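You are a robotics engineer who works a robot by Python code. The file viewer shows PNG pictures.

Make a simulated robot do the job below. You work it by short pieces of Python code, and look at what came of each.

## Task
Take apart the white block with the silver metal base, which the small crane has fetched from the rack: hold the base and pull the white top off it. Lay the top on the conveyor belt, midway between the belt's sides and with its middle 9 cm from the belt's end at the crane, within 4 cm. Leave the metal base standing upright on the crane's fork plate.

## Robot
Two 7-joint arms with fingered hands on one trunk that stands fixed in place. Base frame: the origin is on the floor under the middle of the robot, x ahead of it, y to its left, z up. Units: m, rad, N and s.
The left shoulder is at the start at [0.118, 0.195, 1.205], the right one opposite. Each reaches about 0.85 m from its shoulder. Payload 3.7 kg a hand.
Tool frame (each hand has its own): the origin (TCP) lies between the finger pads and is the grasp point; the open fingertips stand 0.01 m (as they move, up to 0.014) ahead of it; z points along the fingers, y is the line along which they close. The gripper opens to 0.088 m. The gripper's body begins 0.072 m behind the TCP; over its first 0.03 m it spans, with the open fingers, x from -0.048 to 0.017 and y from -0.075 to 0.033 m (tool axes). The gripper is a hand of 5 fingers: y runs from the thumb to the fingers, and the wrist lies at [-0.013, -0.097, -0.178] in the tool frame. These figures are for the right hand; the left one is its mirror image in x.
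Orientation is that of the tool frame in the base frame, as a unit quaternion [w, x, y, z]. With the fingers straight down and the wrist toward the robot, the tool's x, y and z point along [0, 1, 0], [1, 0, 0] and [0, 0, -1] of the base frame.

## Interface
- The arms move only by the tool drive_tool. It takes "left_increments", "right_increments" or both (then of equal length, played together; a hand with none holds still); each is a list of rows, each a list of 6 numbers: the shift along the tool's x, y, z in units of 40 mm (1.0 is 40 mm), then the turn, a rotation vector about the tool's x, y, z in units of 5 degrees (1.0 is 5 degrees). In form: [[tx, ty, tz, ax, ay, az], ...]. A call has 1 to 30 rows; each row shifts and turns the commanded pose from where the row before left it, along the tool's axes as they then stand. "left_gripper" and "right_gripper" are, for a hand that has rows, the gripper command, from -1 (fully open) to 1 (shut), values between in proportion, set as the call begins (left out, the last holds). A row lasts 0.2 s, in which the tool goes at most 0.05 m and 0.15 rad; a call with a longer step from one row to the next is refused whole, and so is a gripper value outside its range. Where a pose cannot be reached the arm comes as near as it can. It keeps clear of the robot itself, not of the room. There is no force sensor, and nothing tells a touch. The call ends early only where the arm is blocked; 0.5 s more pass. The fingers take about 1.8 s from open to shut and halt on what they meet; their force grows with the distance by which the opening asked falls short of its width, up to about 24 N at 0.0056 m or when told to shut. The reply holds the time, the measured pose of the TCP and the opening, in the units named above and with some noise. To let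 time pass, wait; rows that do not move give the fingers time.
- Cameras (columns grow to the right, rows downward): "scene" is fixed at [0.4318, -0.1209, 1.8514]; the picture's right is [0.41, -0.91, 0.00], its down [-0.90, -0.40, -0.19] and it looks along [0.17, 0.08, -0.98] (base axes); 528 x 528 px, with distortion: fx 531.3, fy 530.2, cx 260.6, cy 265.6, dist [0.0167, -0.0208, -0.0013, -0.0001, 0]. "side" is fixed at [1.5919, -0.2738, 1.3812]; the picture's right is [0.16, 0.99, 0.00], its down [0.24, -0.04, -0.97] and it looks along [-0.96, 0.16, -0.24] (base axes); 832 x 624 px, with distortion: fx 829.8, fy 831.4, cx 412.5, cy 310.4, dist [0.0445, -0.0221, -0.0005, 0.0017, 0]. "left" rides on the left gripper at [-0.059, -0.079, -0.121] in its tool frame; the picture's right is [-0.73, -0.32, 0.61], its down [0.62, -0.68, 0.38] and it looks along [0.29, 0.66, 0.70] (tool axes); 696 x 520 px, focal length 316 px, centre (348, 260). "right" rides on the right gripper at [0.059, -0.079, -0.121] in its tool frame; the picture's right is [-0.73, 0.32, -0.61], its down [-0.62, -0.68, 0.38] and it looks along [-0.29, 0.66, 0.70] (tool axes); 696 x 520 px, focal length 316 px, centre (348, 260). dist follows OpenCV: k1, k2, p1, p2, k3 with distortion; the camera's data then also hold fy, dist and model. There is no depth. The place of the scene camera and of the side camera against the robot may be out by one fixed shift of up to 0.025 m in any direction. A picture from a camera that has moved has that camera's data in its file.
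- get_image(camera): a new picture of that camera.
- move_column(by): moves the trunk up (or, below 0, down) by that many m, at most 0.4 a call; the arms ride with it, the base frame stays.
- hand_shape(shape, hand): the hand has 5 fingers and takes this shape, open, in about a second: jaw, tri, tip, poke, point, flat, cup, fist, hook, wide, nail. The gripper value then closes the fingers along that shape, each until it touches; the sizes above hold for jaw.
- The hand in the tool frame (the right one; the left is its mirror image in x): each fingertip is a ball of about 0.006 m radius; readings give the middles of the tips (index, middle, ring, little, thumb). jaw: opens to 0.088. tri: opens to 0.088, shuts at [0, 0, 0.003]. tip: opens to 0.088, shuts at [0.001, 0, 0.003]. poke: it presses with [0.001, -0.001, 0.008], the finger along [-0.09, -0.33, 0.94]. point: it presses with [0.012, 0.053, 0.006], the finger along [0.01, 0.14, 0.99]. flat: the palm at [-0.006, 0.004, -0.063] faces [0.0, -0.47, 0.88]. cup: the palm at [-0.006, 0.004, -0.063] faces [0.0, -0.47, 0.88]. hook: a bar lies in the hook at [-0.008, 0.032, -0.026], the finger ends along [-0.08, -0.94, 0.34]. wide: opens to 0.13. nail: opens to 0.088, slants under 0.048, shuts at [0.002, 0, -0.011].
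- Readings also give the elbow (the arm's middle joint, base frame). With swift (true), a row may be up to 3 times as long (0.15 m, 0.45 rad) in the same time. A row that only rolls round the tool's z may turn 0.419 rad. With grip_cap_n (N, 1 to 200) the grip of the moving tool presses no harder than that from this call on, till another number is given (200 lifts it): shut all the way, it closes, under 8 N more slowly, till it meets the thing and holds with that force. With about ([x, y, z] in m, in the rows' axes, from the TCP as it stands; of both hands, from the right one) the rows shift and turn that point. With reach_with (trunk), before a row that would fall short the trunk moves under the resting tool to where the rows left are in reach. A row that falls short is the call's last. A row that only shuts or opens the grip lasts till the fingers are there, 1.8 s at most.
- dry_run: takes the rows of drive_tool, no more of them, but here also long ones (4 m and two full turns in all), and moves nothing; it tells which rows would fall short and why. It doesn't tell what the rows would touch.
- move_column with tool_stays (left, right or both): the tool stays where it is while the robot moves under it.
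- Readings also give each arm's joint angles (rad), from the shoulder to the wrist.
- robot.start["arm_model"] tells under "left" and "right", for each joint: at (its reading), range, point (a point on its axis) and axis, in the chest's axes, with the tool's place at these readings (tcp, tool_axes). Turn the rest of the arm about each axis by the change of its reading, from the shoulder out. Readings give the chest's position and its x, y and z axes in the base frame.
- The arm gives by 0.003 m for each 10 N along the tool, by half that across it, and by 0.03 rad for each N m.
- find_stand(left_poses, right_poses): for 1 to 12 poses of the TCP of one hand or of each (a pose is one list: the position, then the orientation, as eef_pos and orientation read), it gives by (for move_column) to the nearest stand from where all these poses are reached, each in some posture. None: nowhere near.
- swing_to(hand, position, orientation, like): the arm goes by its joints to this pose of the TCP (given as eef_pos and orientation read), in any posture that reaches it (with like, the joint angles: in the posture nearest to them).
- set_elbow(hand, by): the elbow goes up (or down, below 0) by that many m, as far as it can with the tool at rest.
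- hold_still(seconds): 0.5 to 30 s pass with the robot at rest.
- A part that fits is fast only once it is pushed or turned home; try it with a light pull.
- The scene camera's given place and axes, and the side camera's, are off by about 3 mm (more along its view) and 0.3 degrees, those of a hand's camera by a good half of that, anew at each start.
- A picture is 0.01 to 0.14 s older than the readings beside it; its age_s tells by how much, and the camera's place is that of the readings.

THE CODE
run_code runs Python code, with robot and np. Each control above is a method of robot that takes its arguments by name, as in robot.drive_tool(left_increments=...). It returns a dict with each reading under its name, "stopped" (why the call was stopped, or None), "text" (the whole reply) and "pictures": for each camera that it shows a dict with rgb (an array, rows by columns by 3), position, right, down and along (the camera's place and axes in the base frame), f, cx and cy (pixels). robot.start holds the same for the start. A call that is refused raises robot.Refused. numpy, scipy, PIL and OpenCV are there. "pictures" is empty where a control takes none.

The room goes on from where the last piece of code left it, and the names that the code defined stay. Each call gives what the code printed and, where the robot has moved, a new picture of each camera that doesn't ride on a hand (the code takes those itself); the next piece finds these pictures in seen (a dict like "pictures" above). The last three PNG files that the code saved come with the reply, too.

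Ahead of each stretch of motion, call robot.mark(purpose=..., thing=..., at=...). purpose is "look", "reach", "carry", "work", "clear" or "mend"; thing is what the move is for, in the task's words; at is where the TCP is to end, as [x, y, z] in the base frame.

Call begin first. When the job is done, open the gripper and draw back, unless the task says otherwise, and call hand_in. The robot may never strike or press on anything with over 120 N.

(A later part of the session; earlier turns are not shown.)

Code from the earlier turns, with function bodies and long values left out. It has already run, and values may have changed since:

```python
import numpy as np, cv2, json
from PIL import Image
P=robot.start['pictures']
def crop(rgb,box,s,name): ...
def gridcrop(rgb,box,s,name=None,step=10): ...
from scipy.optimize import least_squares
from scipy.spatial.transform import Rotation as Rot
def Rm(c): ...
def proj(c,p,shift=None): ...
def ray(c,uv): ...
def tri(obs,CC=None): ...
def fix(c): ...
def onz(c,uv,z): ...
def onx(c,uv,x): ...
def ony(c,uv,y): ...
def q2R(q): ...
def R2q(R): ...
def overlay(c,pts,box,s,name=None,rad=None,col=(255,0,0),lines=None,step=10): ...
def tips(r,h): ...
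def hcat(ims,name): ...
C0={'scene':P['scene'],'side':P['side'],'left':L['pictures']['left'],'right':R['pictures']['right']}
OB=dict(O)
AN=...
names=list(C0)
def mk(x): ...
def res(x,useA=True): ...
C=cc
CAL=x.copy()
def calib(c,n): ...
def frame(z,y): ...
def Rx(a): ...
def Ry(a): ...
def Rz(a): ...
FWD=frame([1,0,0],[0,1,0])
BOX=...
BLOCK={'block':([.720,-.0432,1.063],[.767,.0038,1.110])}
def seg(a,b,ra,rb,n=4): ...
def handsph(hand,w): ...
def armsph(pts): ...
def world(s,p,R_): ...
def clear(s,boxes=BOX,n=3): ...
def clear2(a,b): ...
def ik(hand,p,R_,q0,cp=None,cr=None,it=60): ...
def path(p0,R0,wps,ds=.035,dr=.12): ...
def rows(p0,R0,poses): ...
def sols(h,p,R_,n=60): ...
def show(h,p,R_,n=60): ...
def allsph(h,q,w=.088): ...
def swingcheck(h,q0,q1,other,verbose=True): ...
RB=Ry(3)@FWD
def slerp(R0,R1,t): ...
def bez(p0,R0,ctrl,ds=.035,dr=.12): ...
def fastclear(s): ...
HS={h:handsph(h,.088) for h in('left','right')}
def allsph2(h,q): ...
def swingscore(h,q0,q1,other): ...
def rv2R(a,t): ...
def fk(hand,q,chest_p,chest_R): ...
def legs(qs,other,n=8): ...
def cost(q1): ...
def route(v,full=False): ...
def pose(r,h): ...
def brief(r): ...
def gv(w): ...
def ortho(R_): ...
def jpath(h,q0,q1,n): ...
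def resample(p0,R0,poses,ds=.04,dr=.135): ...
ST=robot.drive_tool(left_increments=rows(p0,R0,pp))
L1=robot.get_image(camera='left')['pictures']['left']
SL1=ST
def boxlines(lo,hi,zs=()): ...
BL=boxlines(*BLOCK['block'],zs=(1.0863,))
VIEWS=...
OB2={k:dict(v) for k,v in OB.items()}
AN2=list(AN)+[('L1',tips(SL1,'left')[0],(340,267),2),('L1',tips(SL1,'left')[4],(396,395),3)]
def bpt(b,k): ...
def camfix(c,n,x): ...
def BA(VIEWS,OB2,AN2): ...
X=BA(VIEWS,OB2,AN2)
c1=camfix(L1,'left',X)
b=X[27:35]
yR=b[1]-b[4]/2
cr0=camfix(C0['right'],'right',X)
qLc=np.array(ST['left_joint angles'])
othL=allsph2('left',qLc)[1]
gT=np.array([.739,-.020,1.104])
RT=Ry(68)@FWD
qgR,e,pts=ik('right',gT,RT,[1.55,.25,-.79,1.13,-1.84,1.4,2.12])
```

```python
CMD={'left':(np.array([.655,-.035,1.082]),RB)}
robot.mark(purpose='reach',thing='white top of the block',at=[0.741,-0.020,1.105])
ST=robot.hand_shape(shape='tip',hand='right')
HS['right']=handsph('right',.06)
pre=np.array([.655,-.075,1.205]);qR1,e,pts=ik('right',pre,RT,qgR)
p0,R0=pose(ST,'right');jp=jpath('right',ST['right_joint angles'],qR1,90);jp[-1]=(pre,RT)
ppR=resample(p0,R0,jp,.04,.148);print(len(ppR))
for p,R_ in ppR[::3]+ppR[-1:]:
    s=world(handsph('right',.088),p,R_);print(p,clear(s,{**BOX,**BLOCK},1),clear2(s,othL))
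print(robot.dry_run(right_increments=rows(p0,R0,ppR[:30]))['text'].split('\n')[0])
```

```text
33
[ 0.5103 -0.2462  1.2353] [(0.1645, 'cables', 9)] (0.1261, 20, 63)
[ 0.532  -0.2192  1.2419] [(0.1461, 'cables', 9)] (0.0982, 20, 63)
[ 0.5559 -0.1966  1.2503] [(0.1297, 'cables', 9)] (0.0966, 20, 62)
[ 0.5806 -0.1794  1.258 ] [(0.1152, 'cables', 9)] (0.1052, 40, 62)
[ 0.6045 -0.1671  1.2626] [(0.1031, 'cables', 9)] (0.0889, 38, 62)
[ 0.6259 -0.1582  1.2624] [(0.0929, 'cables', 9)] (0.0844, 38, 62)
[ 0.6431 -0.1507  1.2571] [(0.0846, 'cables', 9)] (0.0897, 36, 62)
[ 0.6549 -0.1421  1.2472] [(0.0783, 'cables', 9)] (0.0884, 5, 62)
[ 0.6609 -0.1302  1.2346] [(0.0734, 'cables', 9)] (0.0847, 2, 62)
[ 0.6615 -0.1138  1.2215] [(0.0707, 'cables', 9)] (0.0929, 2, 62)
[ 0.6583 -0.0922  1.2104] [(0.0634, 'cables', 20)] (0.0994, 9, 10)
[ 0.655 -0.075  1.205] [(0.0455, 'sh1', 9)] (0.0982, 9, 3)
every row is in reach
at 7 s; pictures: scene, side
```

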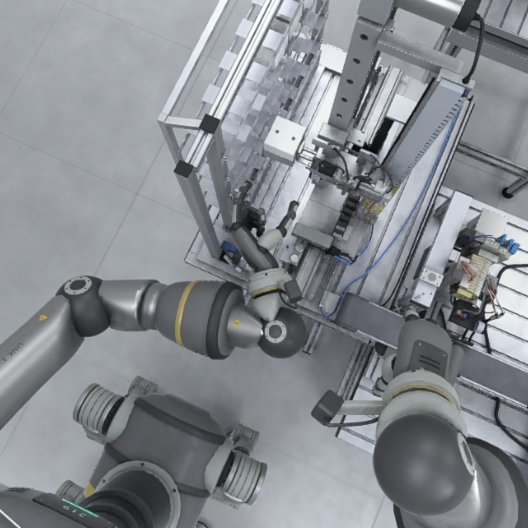

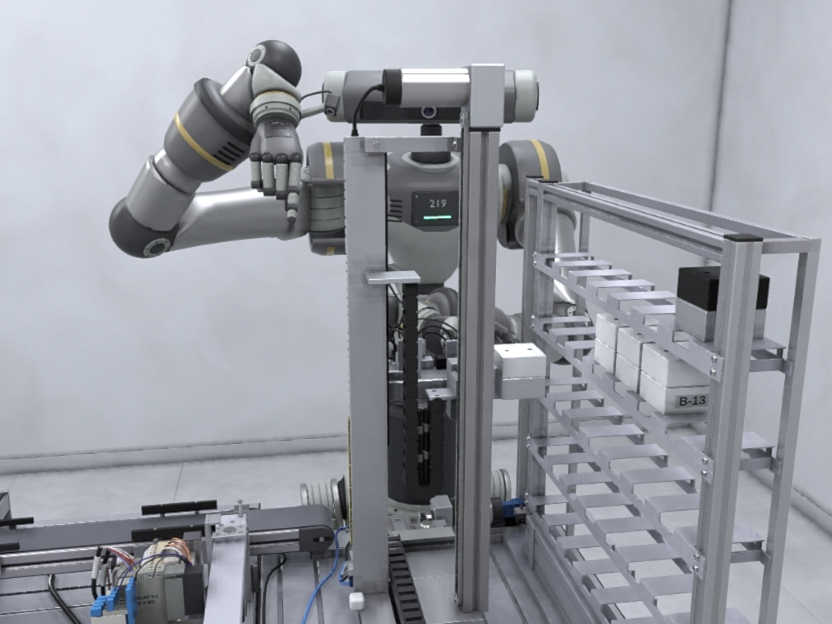

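```python
ST=robot.drive_tool(right_increments=rows(p0,R0,ppR[:30]),right_gripper=gv(.060));brief(ST)
if ST['stopped'] is None and np.linalg.norm(pose(ST,'right')[0]-ppR[29][0])<.006:
    p1,R1=ppR[29];preT=np.array([.717,-.027,1.163])
    pp=bez(p1,R1,[(np.array([.675,-.06,1.205]),RT),(preT,RT)],.025,.11)
    for p,R_ in pp:
        s=world(HS['right'],p,R_);print(p,clear(s,{**BOX,**BLOCK},1),clear2(s,othL))
    t=robot.dry_run(right_increments=rows(p1,R1,pp))['text'].split('\n')[0];print(t)
    if t.startswith('every') and min(fastclear(world(HS['right'],p,R_)) for p,R_ in pp)>.01:
        ST=robot.drive_tool(right_increments=rows(p1,R1,pp));brief(ST);CMD['right']=(preT,RT)
R1p=robot.get_image(camera='right')['pictures']['right'];Image.fromarray(R1p['rgb']).resize((1392,1040),Image.BICUBIC).save('r.png');SR1=ST
```

```text
stopped None t 13.5
left [0.6568, -0.0343, 1.0849] [0.688, -0.003, 0.726, 0.0] w 0.0606 q [1.189, -0.021, -1.248, 1.541, -0.723, -2.018, 2.852] elbow [0.3932, 0.1584, 1.0193]
   tips [-0.0015, 0.0358, 0.0031] [0.0005, -0.0379, 0.0028]
right [0.66, -0.0983, 1.2135] [0.319, -0.16, 0.932, -0.059] w 0.0603 q [1.635, 0.517, -0.721, 1.553, -1.691, 1.618, 1.95] elbow [0.4176, -0.342, 1.1773]
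   tips [-0.0001, 0.0362, 0.0038] [-0.0001, -0.0355, 0.001]
chest [0.0984, -0.0003, 1.2089] [0.973, 0.0, -0.2308]
[ 0.6637 -0.0905  1.2112] [(0.0614, 'cables', 20)] (0.1027, 9, 16)
[ 0.6694 -0.0798  1.207 ] [(0.0545, 'cables', 20)] (0.1036, 9, 16)
[ 0.6778 -0.0669  1.2001] [(0.044, 'cables', 20)] (0.0994, 9, 5)
[ 0.69   -0.0519  1.1891] [(0.0285, 'cables', 20)] (0.0921, 9, 8)
[ 0.7032 -0.0386  1.1766] [(0.0172, 'cables', 20)] (0.0848, 9, 9)
[ 0.717 -0.027  1.163] [(0.0132, 'sh1', 6)] (0.0811, 9, 9)
every row is in reach
stopped None t 15.2
left [0.6563, -0.0342, 1.0851] [0.688, -0.003, 0.726, 0.0] w 0.0606 q [1.189, -0.021, -1.248, 1.543, -0.723, -2.018, 2.85] elbow [0.3932, 0.1584, 1.0193]
   tips [-0.0015, 0.0358, 0.0031] [0.0005, -0.0379, 0.0028]
right [0.7171, -0.0256, 1.1631] [0.189, -0.001, 0.982, 0.0] w 0.0603 q [1.641, 0.29, -0.789, 1.196, -1.778, 1.477, 2.204] elbow [0.4423, -0.2689, 1.1721]
   tips [-0.0001, 0.0362, 0.0038] [-0.0001, -0.0355, 0.001]
chest [0.0981, -0.0005, 1.209] [0.9731, 0.0001, -0.2304]
at 15 s; pictures: scene, side, r.png
```

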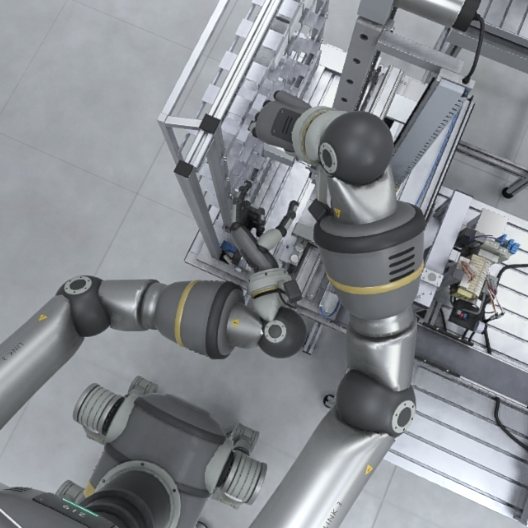

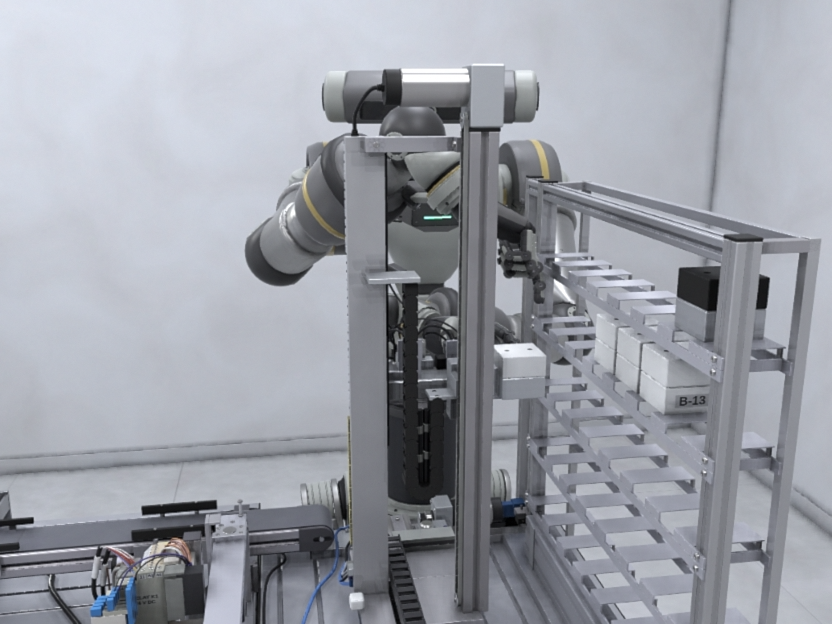

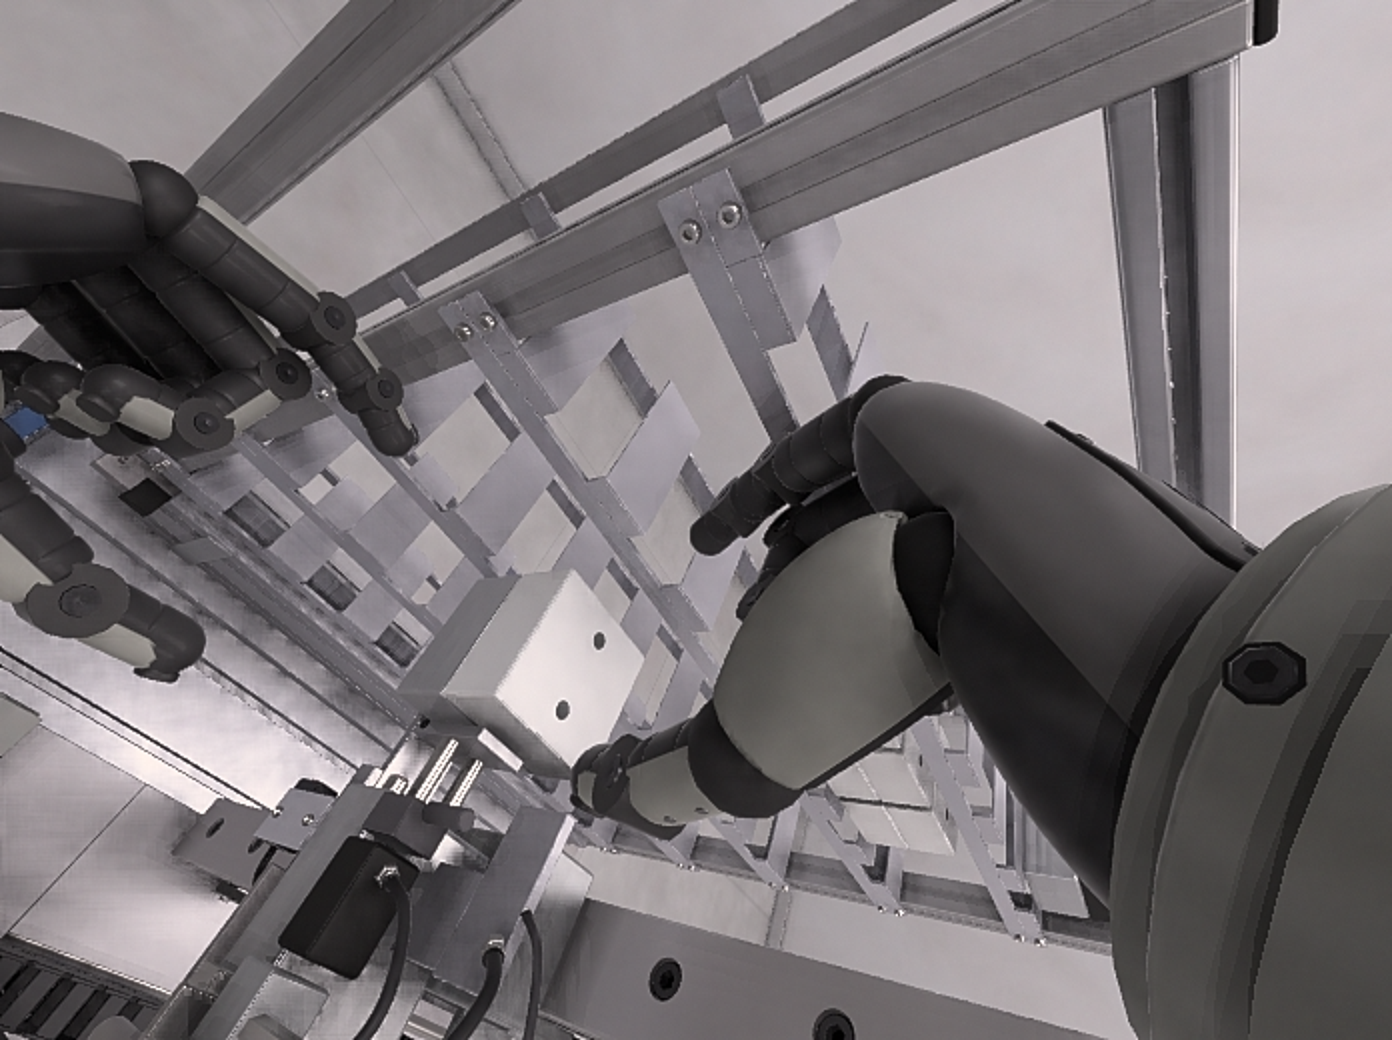

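```python
def blk(b):
    lo=np.array([b[0]-b[3]/2,b[1]-b[4]/2,b[2]-b[5]-b[6]]);hi=np.array([b[0]+b[3]/2,b[1]+b[4]/2,b[2]]);return boxlines(lo,hi,(b[2]-b[5],))
c2=camfix(R1p,'right',X)
gridcrop(R1p['rgb'],(185,270,345,430),7,'a.png')
overlay(c2,np.r_[tips(ST,'left')[[0,4]],tips(ST,'right')[[0,4]]],(40,180,390,440),3.6,'b.png',rad=.006,lines=blk(X[27:35]))
L2=robot.get_image(camera='left')['pictures']['left']
overlay(camfix(L2,'left',X),np.r_[tips(ST,'left')[[0,4]],tips(ST,'right')[[0,4]]],(300,130,696,440),3,'c.png',rad=.006,lines=blk(X[27:35]))
```

```text
at 15 s; pictures: a.png, b.png, c.png
```

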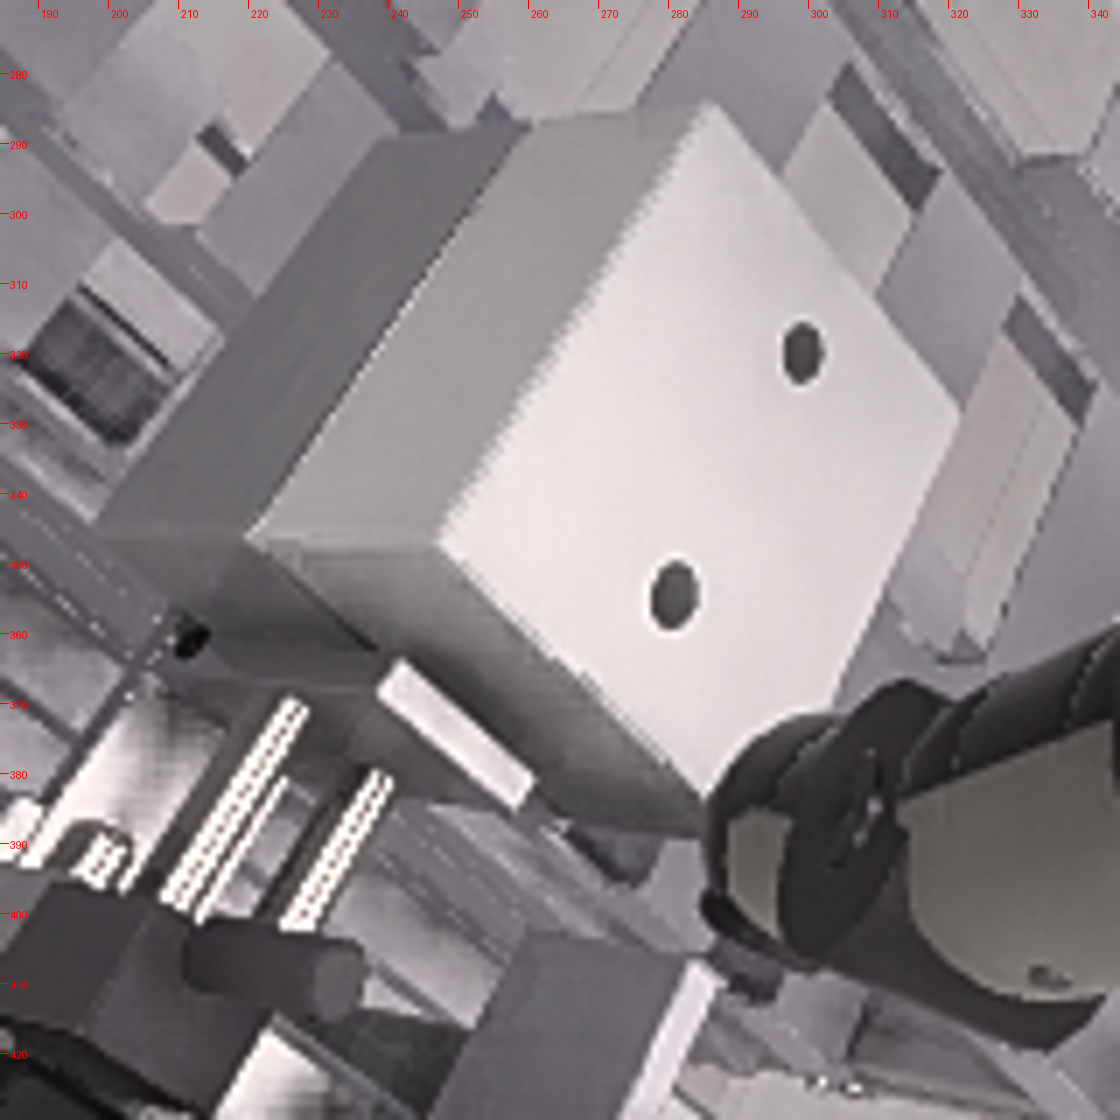

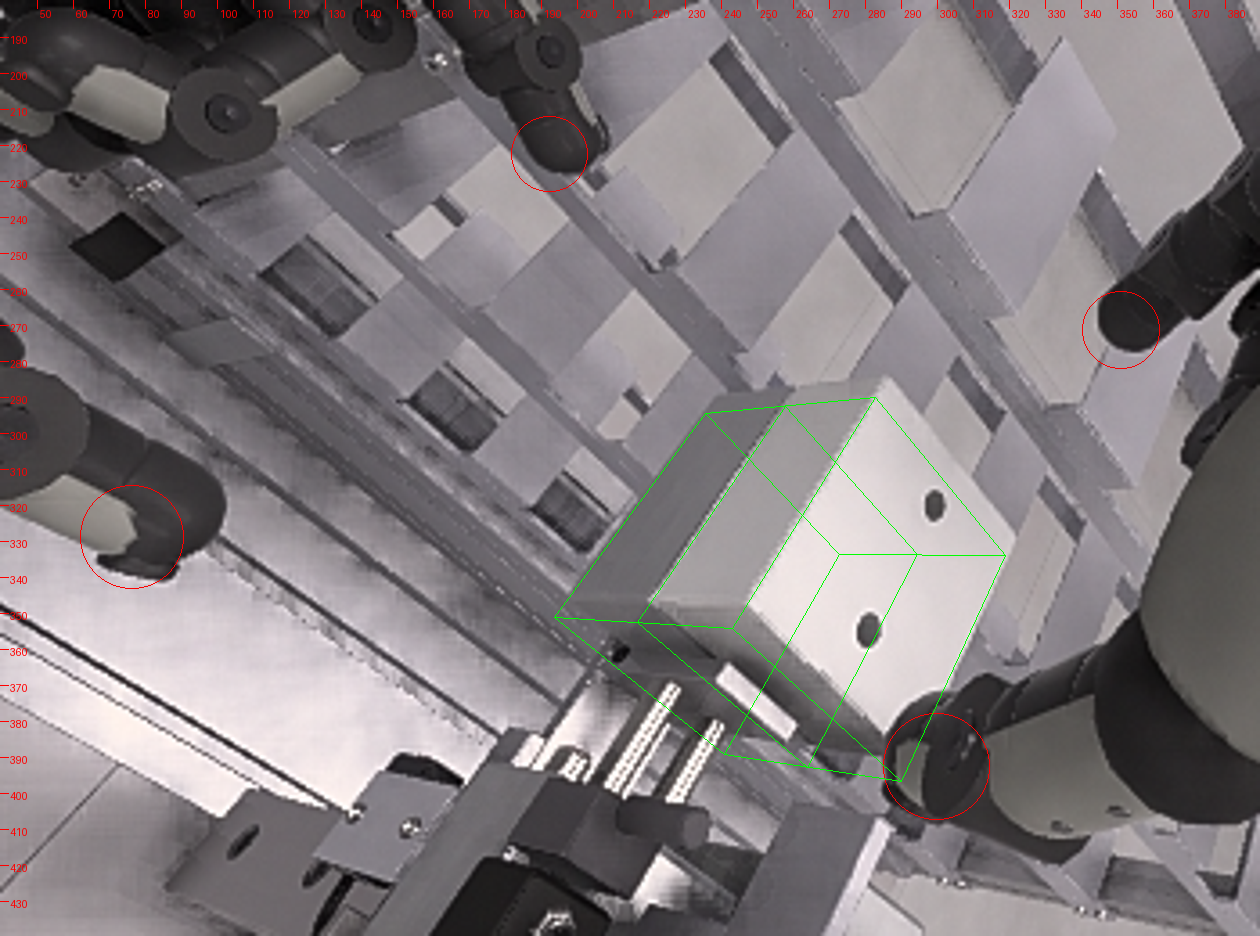

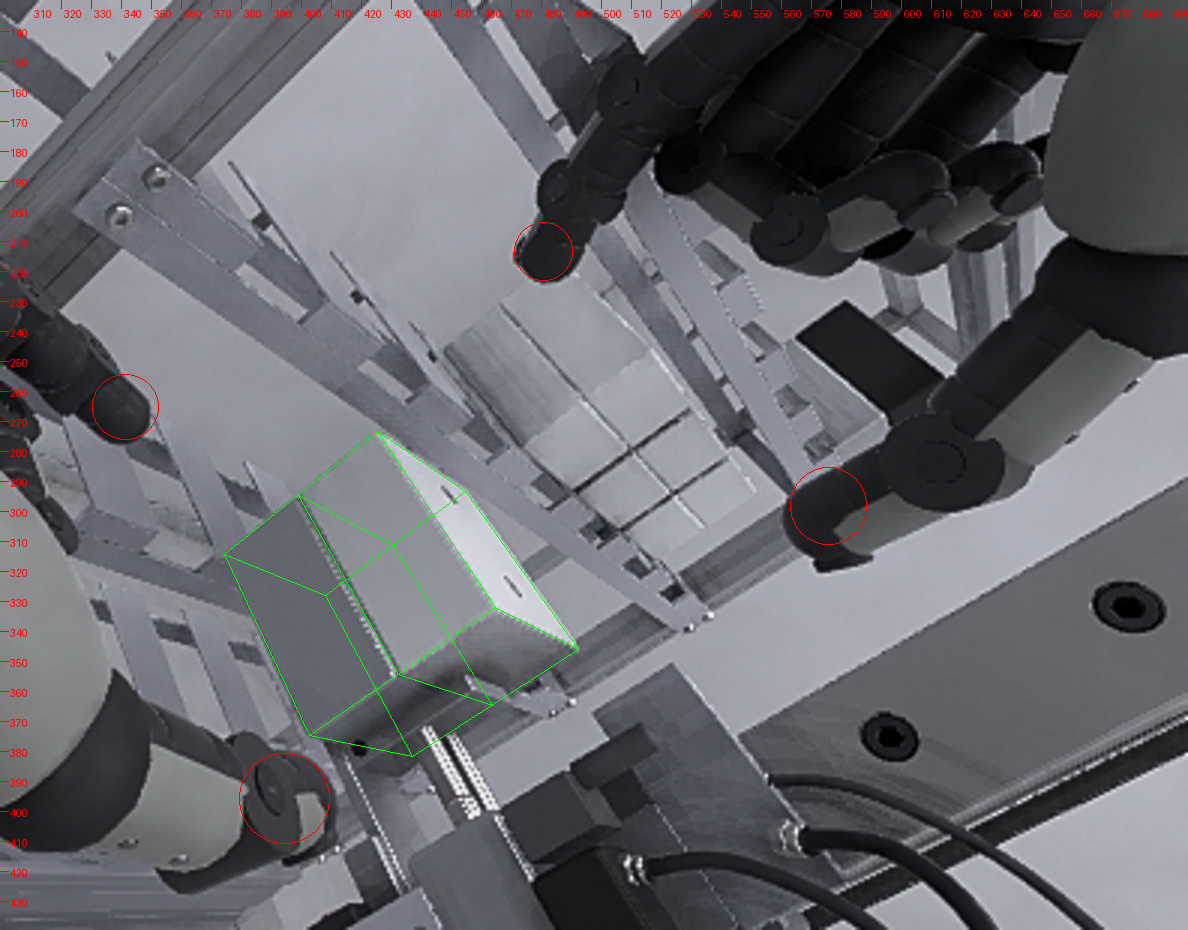

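```python
near={'R':{'NL':(285.6,283.8),'FL':(321.9,328.1),'NR':(246.9,347.1),'hL':(299.2,319.9),'hR':(280.9,354.6),'NLm':(260.6,286.9),'NRm':(219.2,346.4),'NLb':(239.5,289.2),'NRb':(197.6,344.9),
 'bi':(241.6,363.4),'bo':(238.2,368.1),'ss':(193.8,438.3),'mh':(332.3,488.8),'pc':(284.5,406.4),'s1':(231.3,164.8),'s2':(243.3,160.8),'s3':(344.8,115.8),'s4':(364.8,106.8)},
'L':{'NL':(425.6,272.4),'NR':(464.9,332.4),'FR':(493.4,345.1),'FL':(455.5,292.8),'hL':(449.9,294.4),'hR':(471.4,324.9),'NRm':(432.6,354.1),'mh':(597.2,374.8),'ss':(512.2,418.8),
 'NLm':(399.5,294.1),'NLb':(374.1,313.8),'NRb':(402.6,374.2),'bi':(454.6,354.8),'bo':(458.1,359.2),'pc':(525.8,350.8),'s1':(339.8,200.8),'s2':(351.8,188.3),'s3':(452.3,86.8),'s4':(469.3,69.3)}}
tipobs=[('L','left',0,(340,267)),('L','left',4,(396,395)),('R','right',0,(354,268)),('R','right',4,(300,389)),
 ('R','left',0,(192.5,219.5)),('R','left',4,(87,320.5)),('L','right',0,(481.5,214)),('L','right',4,(573,302))]
bfix=X[27:35].copy();bfix[7]=0
freeN=[k for k in near['R'] if bpt(bfix,k) is None]
camN={'L':L1,'R':R1p};hn={'L':'left','R':'right'};stn={'left':SL1,'right':SR1}
def unpack(x):
    cams={};tp={}
    for j,v in enumerate('LR'):
        h=hn[v];e=x[12*j:12*j+6];m=x[12*j+6:12*j+12];p,R_=pose(stn[h],h);dR=Rot.from_rotvec(e[3:]).as_matrix()
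        c=dict(camN[v]);M=Rm(c);pos=c['position']+m[:3]@M;M=Rot.from_rotvec(m[3:]).as_matrix()@M
        c['position']=p+e[:3]+dR@(pos-p);c['right'],c['down'],c['along']=M@dR.T;cams[v]=c
        for i,f_ in enumerate((0,4)): tp[h,f_]=p+e[:3]+dR@R_@(np.array(stn[h][h+'_fingertips'][f_])+x[24+6*j+3*i:][:3])
    return cams,tp
def fN(x):
    cams,tp=unpack(x);r=[x[24:36]/.0012];b=bfix.copy();b[3:8]+=x[36:41];r+=[x[36:40]/.0004,x[40:41]/.006]
    for j in(0,1): r+=[x[12*j:][:3]/.004,x[12*j+3:][:3]/.005,x[12*j+6:][:3]/[.0015,.0015,.003],x[12*j+9:][:3]/.003]
    for v in'LR':
        for k,uv in near[v].items():
            p=x[41+3*freeN.index(k):][:3] if k in freeN else bpt(b,k);r.append((proj(cams[v],p)[0]-uv)/.7)
    for v,h,f_,uv in tipobs:r.append((proj(cams[v],tp[h,f_])[0]-uv)/1.5)
    return np.concatenate(r)
x0=np.r_[np.zeros(41),np.concatenate([tri({v:near[v][k] for v in'LR'},camN)[0] for k in freeN])]
s=least_squares(fN,x0,loss='soft_l1',x_scale=.001);xn=s.x;print(s.cost,'block',bfix,xn[36:41])
for j,v in enumerate('LR'):print(v,'hand offset',xn[12*j:12*j+3],np.degrees(xn[12*j+3:12*j+6]),'mount',xn[12*j+6:12*j+9],np.degrees(xn[12*j+9:12*j+12]))
print('tip offsets',xn[24:36].reshape(4,3));cams,tp=unpack(xn)
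for k in tp:print(k,tp[k],'read',tips(stn[k[0]],k[0])[k[1]])
for i,k in enumerate(freeN):print(k,xn[41+3*i:][:3])
print([np.round(proj(cams[v],tp[h,f_])[0]-uv,1) for v,h,f_,uv in tipobs])
```

```text
12.080259145435832 block [ 0.7444 -0.02    1.1092  0.0468  0.0467  0.0235  0.0233  0.    ] [ 0.0001  0.0002  0.0001 -0.0001  0.0003]
L hand offset [ 0.0005  0.0001 -0.0004] [-0.1336  0.069   0.0801] mount [0.0002 0.     0.0032] [0.0126 0.0314 0.0094]
R hand offset [ 0.0022 -0.001  -0.0015] [-0.0917  0.0962 -0.0986] mount [ 0.0004  0.0023 -0.0002] [ 0.0972  0.0425 -0.0086]
tip offsets [[ 0.0007 -0.0007 -0.0007]
 [-0.0007  0.0005  0.0003]
 [ 0.      0.0006 -0.0008]
 [ 0.0006 -0.0001  0.0008]]
('left', 0) [0.6598 0.0008 1.0846] read [0.6601 0.0014 1.0858]
('left', 4) [ 0.6609 -0.0717  1.0845] read [ 0.66   -0.0723  1.0841]
('right', 0) [0.7205 0.0101 1.1587] read [0.7185 0.0106 1.1596]
('right', 4) [ 0.7195 -0.0622  1.1598] read [ 0.7176 -0.0611  1.1622]
hL [ 0.7448 -0.007   1.1096]
hR [ 0.7447 -0.033   1.1098]
bi [ 0.7354 -0.0457  1.0927]
bo [ 0.7346 -0.0492  1.0934]
ss [ 0.7268 -0.0893  1.1032]
mh [ 0.7869 -0.0826  1.1454]
pc [ 0.7499 -0.0605  1.126 ]
s1 [0.6469 0.027  1.108 ]
s2 [0.6475 0.0277 1.1174]
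s3 [0.6476 0.0271 1.1856]
s4 [0.6476 0.0274 1.1956]
[array([0.3, 0.9]), array([-0.7, -0.6]), array([-0.1, -0.3]), array([ 0.8, -1.9]), array([ 1.6, -1.1]), array([-0.5,  1.1]), array([0.2, 1.4]), array([1. , 1.7])]
at 15 s; pictures: none, as the robot has not moved
```

```python
OFF={'left':xn[0:3].copy(),'right':xn[12:15].copy()}
BLOCK={'block':([.721,-.0434,1.0624],[.7678,.0034,1.1092])}
BOX['plate']=([.748,-.105,1.105],[.79,-.060,1.127]);BOX['rods']=([.733,-.07,1.055],[.756,-.048,1.082]);BOX['back']=([.7342,-.0495,1.058],[.755,-.045,1.0935])
RB2=Rz(-5)@RB
gL=np.array([.7258,-.0200,1.0742]);gR=np.array([.740,-.0203,1.1045])   # true places
pl0,Rl0=pose(ST,'left');pr0,Rr0=pose(ST,'right')
def way(p0,R0,mid,end,R1,ts):
    out=[]
    for t in ts:
        out.append(((1-t)**2*p0+2*t*(1-t)*mid+t*t*end,slerp(R0,R1,min(1,t*1.5))))
    return out
ts=[.2,.4,.58,.73,.85,.94,1]
wl=way(pl0,Rl0,np.array([.675,-.0185,1.0745])-OFF['left'],gL-OFF['left'],RB2,ts)
wr=way(pr0,Rr0,np.array([.728,-.0208,1.140])-OFF['right'],gR-OFF['right'],RT,ts)
ql=np.array(ST['left_joint angles']);qr=np.array(ST['right_joint angles'])
for (a,Ra),(b,Rb) in zip(wl,wr):
    sa=world(handsph('left',.0606),a+OFF['left'],Ra);sb=world(handsph('right',.0603),b+OFF['right'],Rb)
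    ql,e,pl_=ik('left',a,Ra,ql);qr,e2,pr_=ik('right',b,Rb,qr)
    print(a,clear(sa,{**BOX,**BLOCK},2),clear(armsph(pl_),n=1),'|',b,clear(sb,{**BOX,**BLOCK},2),clear(armsph(pr_),n=1),clear2(sa,sb))
print(ql,qr,clear2(sa[60:],sb[50:]))
print(robot.dry_run(left_increments=rows(pl0,Rl0,wl),right_increments=rows(pr0,Rr0,wr))['text'])
```

```text
[ 0.6649 -0.0286  1.0814] [(0.0156, 'post2', 6), (0.0181, 'sh2', 5)] [(0.0759, 'post1', 7)] | [ 0.7207 -0.0235  1.1539] [(0.0128, 'sh1', 3), (0.0197, 'sh2', 9)] [(0.0747, 'motor', 11)] (0.0716, 9, 9)
[ 0.6761 -0.0245  1.0785] [(0.0125, 'post2', 5), (0.0153, 'sh2', 3)] [(0.0675, 'post1', 6)] | [ 0.7246 -0.0218  1.1436] [(0.0109, 'sh2', 9), (0.0142, 'sh1', 2)] [(0.0711, 'motor', 11)] (0.0606, 9, 9)
[ 0.6884 -0.0219  1.0766] [(0.0112, 'post2', 3), (0.0139, 'sh2', 3)] [(0.0583, 'post1', 6)] | [ 0.7283 -0.0206  1.1334] [(0.006, 'sh2', 9), (0.0106, 'plate', 20)] [(0.0676, 'motor', 11)] (0.0483, 9, 9)
[ 0.7003 -0.0205  1.0755] [(0.01, 'carr', 20), (0.0103, 'sh3', 35)] [(0.05, 'post1', 6)] | [ 0.7316 -0.0199  1.1242] [(0.0053, 'sh2', 9), (0.0074, 'plate', 20)] [(0.0644, 'motor', 11)] (0.0365, 9, 9)
[ 0.7108 -0.02    1.0749] [(0.0057, 'carr', 20), (0.0067, 'block', 9)] [(0.0432, 'post1', 6)] | [ 0.7343 -0.0195  1.1163] [(0.0049, 'plate', 20), (0.0049, 'sh2', 9)] [(0.0617, 'motor', 11)] (0.0263, 9, 9)
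[ 0.7194 -0.02    1.0747] [(0.0057, 'carr', 20), (0.006, 'block', 8)] [(0.038, 'post1', 6)] | [ 0.7364 -0.0194  1.1102] [(0.003, 'plate', 20), (0.0047, 'sh2', 9)] [(0.0601, 'motor', 11)] (0.0183, 9, 9)
[ 0.7253 -0.0201  1.0746] [(0.0014, 'rods', 20), (0.005, 'back', 20)] [(0.0345, 'post1', 6)] | [ 0.7378 -0.0193  1.106 ] [(0.0024, 'plate', 20), (0.0045, 'block', 6)] [(0.0591, 'motor', 11)] (0.0129, 9, 9)
[ 1.2274  0.0203 -1.2003  1.3834 -0.6357 -1.7534  2.927 ] [ 1.5692  0.2597 -0.8163  1.1165 -1.8124  1.3831  2.1172] (0.0385, 2, 12)
every row is in reach
left fingertips at the last pose, as now bent (base frame): [[0.731, 0.015, 1.074], [0.685, -0.021, 1.068], [0.678, -0.022, 1.054], [0.671, -0.022, 1.045], [0.724, -0.058, 1.072]]
right fingertips at the last pose, as now bent (base frame): [[0.739, 0.016, 1.103], [0.73, -0.023, 1.145], [0.74, -0.026, 1.157], [0.747, -0.027, 1.166], [0.738, -0.056, 1.105]]
at 15 s; pictures: scene, side
```

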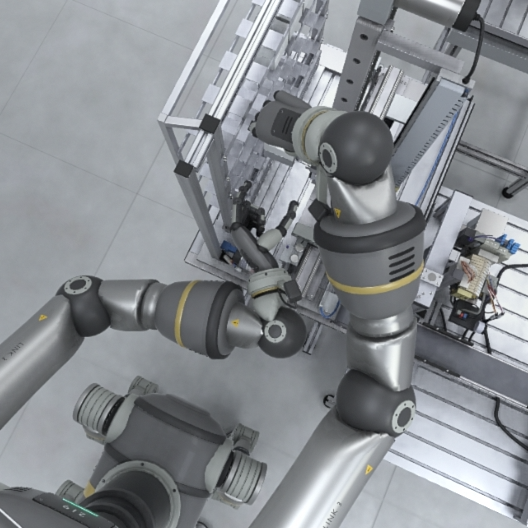

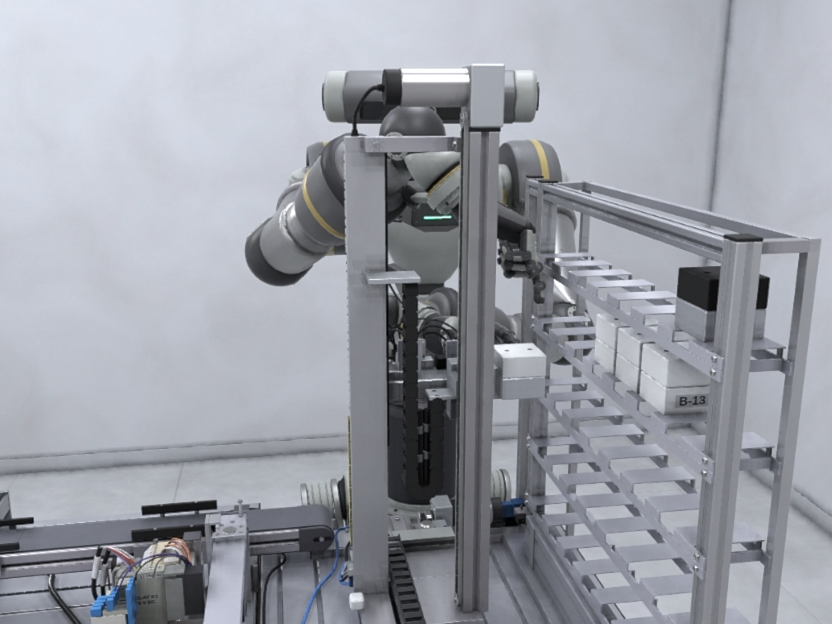

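```python
dl=np.array([.0008,.0005,.0013]);dr_=np.array([0,.0006,0])
wl2=[(p+dl*min(1,(i+1)/3),R_) for i,(p,R_) in enumerate(wl)];wr2=[(p+dr_*min(1,(i+1)/3),R_) for i,(p,R_) in enumerate(wr)]
robot.mark(purpose='reach',thing='metal base (left hand) and white top (right hand) of the block',at=[0.738,-0.020,1.106])
ST=robot.drive_tool(left_increments=rows(pl0,Rl0,wl2),right_increments=rows(pr0,Rr0,wr2));brief(ST)
def handcam(h,st=None):
    c=dict(robot.get_image(camera=h)['pictures'][h]);j=0 if h=='left' else 1;m=xn[12*j+6:12*j+12];e=xn[12*j:12*j+6]
    M=Rm(c);c['position']=c['position']+m[:3]@M+e[:3];M=Rot.from_rotvec(m[3:]).as_matrix()@M@Rot.from_rotvec(e[3:]).as_matrix().T
    c['right'],c['down'],c['along']=M;return c
def look(st,lines=True):
    T=np.r_[tips(st,'left')[[0,4]]+OFF['left'],tips(st,'right')[[0,4]]+OFF['right']];print('true tips',T)
    cl,cr=handcam('left'),handcam('right')
    overlay(cl,T,(260,170,560,460),3.8,'l.png',rad=.006,lines=blk(bfix) if lines else None,step=20)
    overlay(cr,T,(130,170,430,460),3.8,'r.png',rad=.006,lines=blk(bfix) if lines else None,step=20)
    sd=camfix(robot.get_image(camera='side')['pictures']['side'],'side',X)
    gridcrop(sd['rgb'],(470,280,590,420),7,'s.png');return cl,cr,sd
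cl,cr,sd=look(ST)
```

```text
stopped None t 17.0
left [0.7266, -0.0214, 1.0748] [0.688, 0.034, 0.724, -0.031] w 0.0606 q [1.126, -0.028, -1.058, 1.384, -0.785, -1.67, 2.833] elbow [0.3875, 0.1605, 1.0087]
   tips [-0.0015, 0.0358, 0.0031] [0.0005, -0.0379, 0.0028]
right [0.7371, -0.0202, 1.1061] [0.192, -0.001, 0.981, -0.001] w 0.0603 q [1.567, 0.264, -0.817, 1.126, -1.812, 1.384, 2.119] elbow [0.4438, -0.2594, 1.1503]
   tips [-0.0001, 0.0362, 0.0038] [-0.0001, -0.0355, 0.001]
chest [0.0984, -0.0003, 1.2087] [0.9729, 0.0, -0.2311]
true tips [[ 0.7335  0.0141  1.0758]
 [ 0.7263 -0.0593  1.0737]
 [ 0.7408  0.015   1.101 ]
 [ 0.7398 -0.0567  1.1038]]
at 17 s; pictures: scene, side, l.png, r.png, s.png
```

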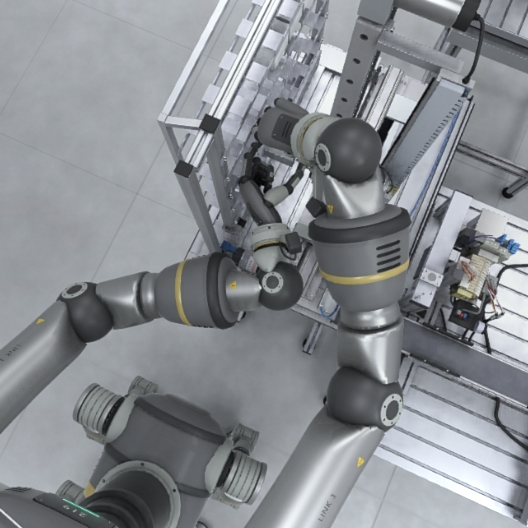

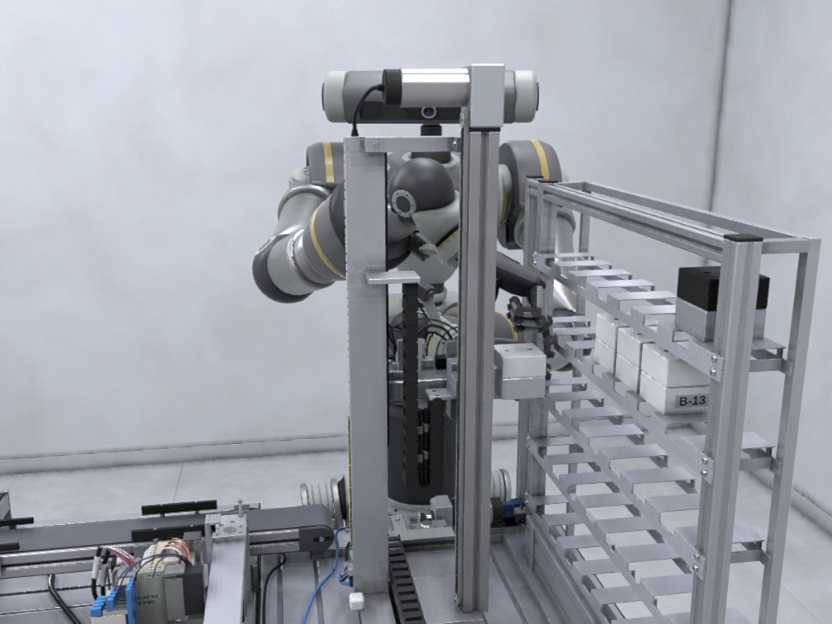

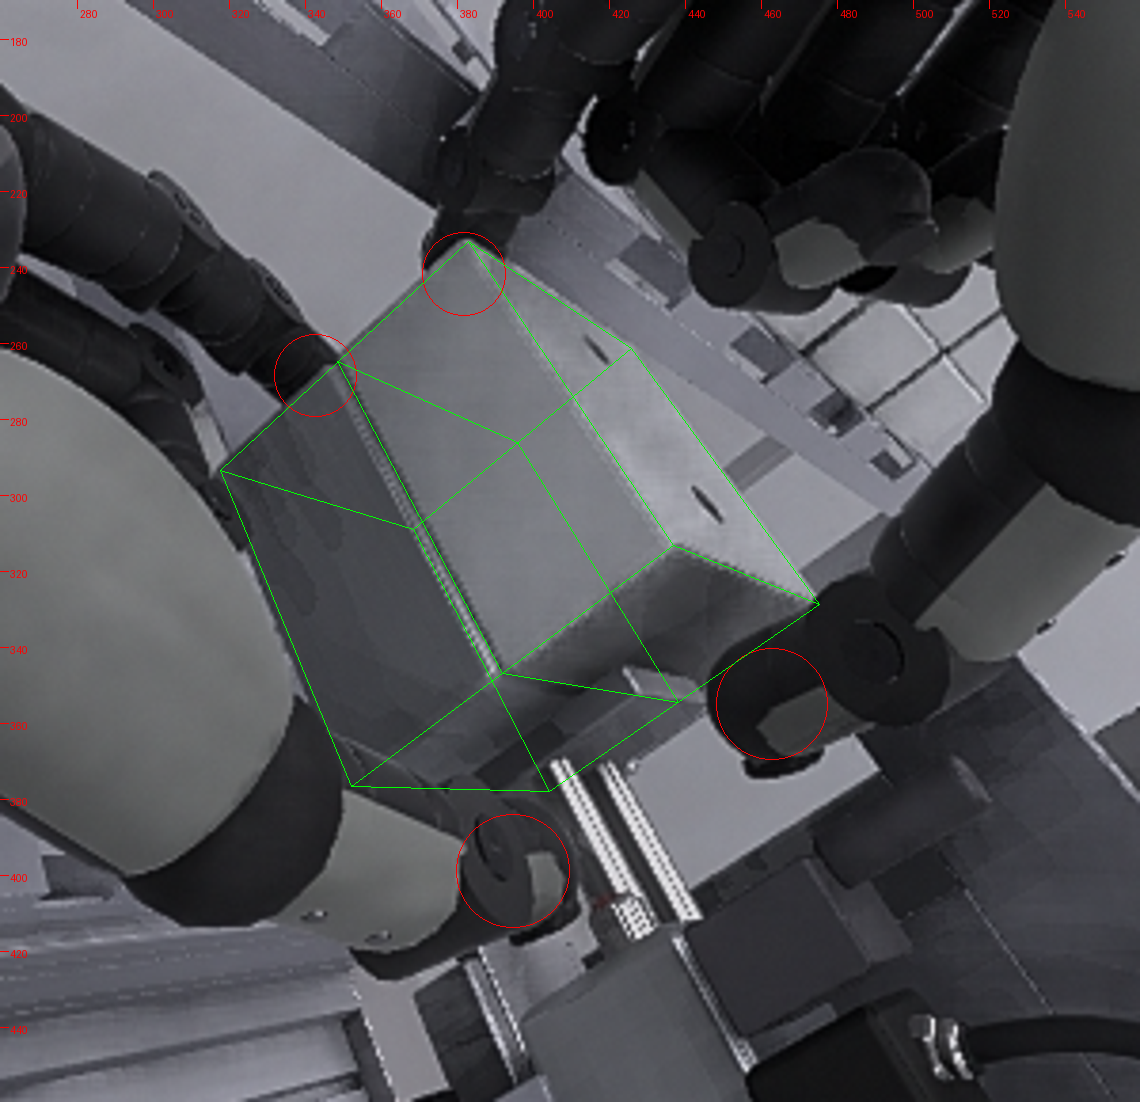

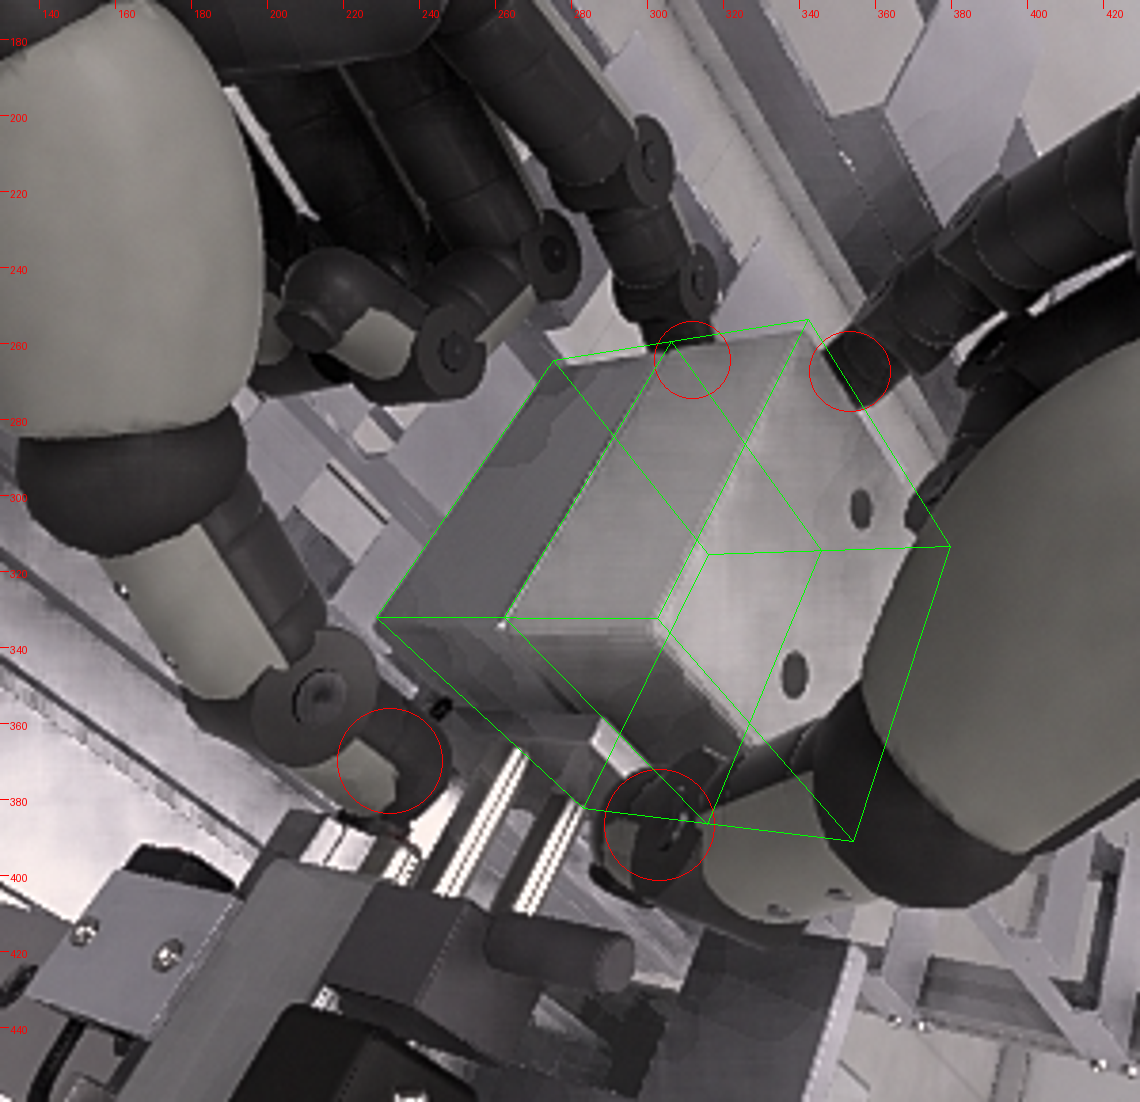

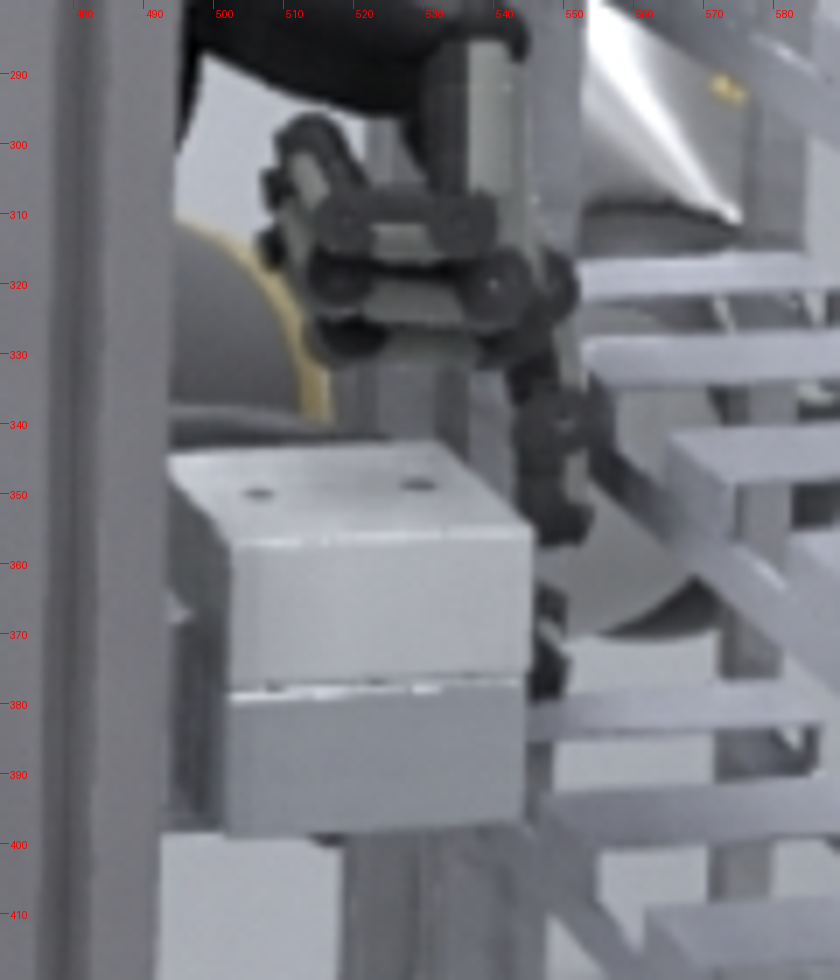

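```python
T=np.r_[tips(ST,'left')[[0,4]]+OFF['left'],tips(ST,'right')[[0,4]]+OFF['right']]
imgs=[robot.get_image(camera='side')['pictures']['side']['rgb'].astype(float) for _ in range(5)]
sd2=dict(sd);sd2['rgb']=(255*(np.mean(imgs,0)/255)**.6).astype(np.uint8)
overlay(sd2,T,(515,320,575,400),12,'s.png',rad=.006,lines=blk(bfix))
for c,n,bx in((cl,'l.png',(340,310,500,430)),(cr,'r.png',(190,310,350,430))):
    c_=dict(c);c_['rgb']=(255*(c['rgb']/255)**.55).astype(np.uint8)
    overlay(c_,T,bx,7,n,rad=.006,lines=boxlines(*BOX['back']))
```

```text
at 17 s; pictures: s.png, l.png, r.png
```

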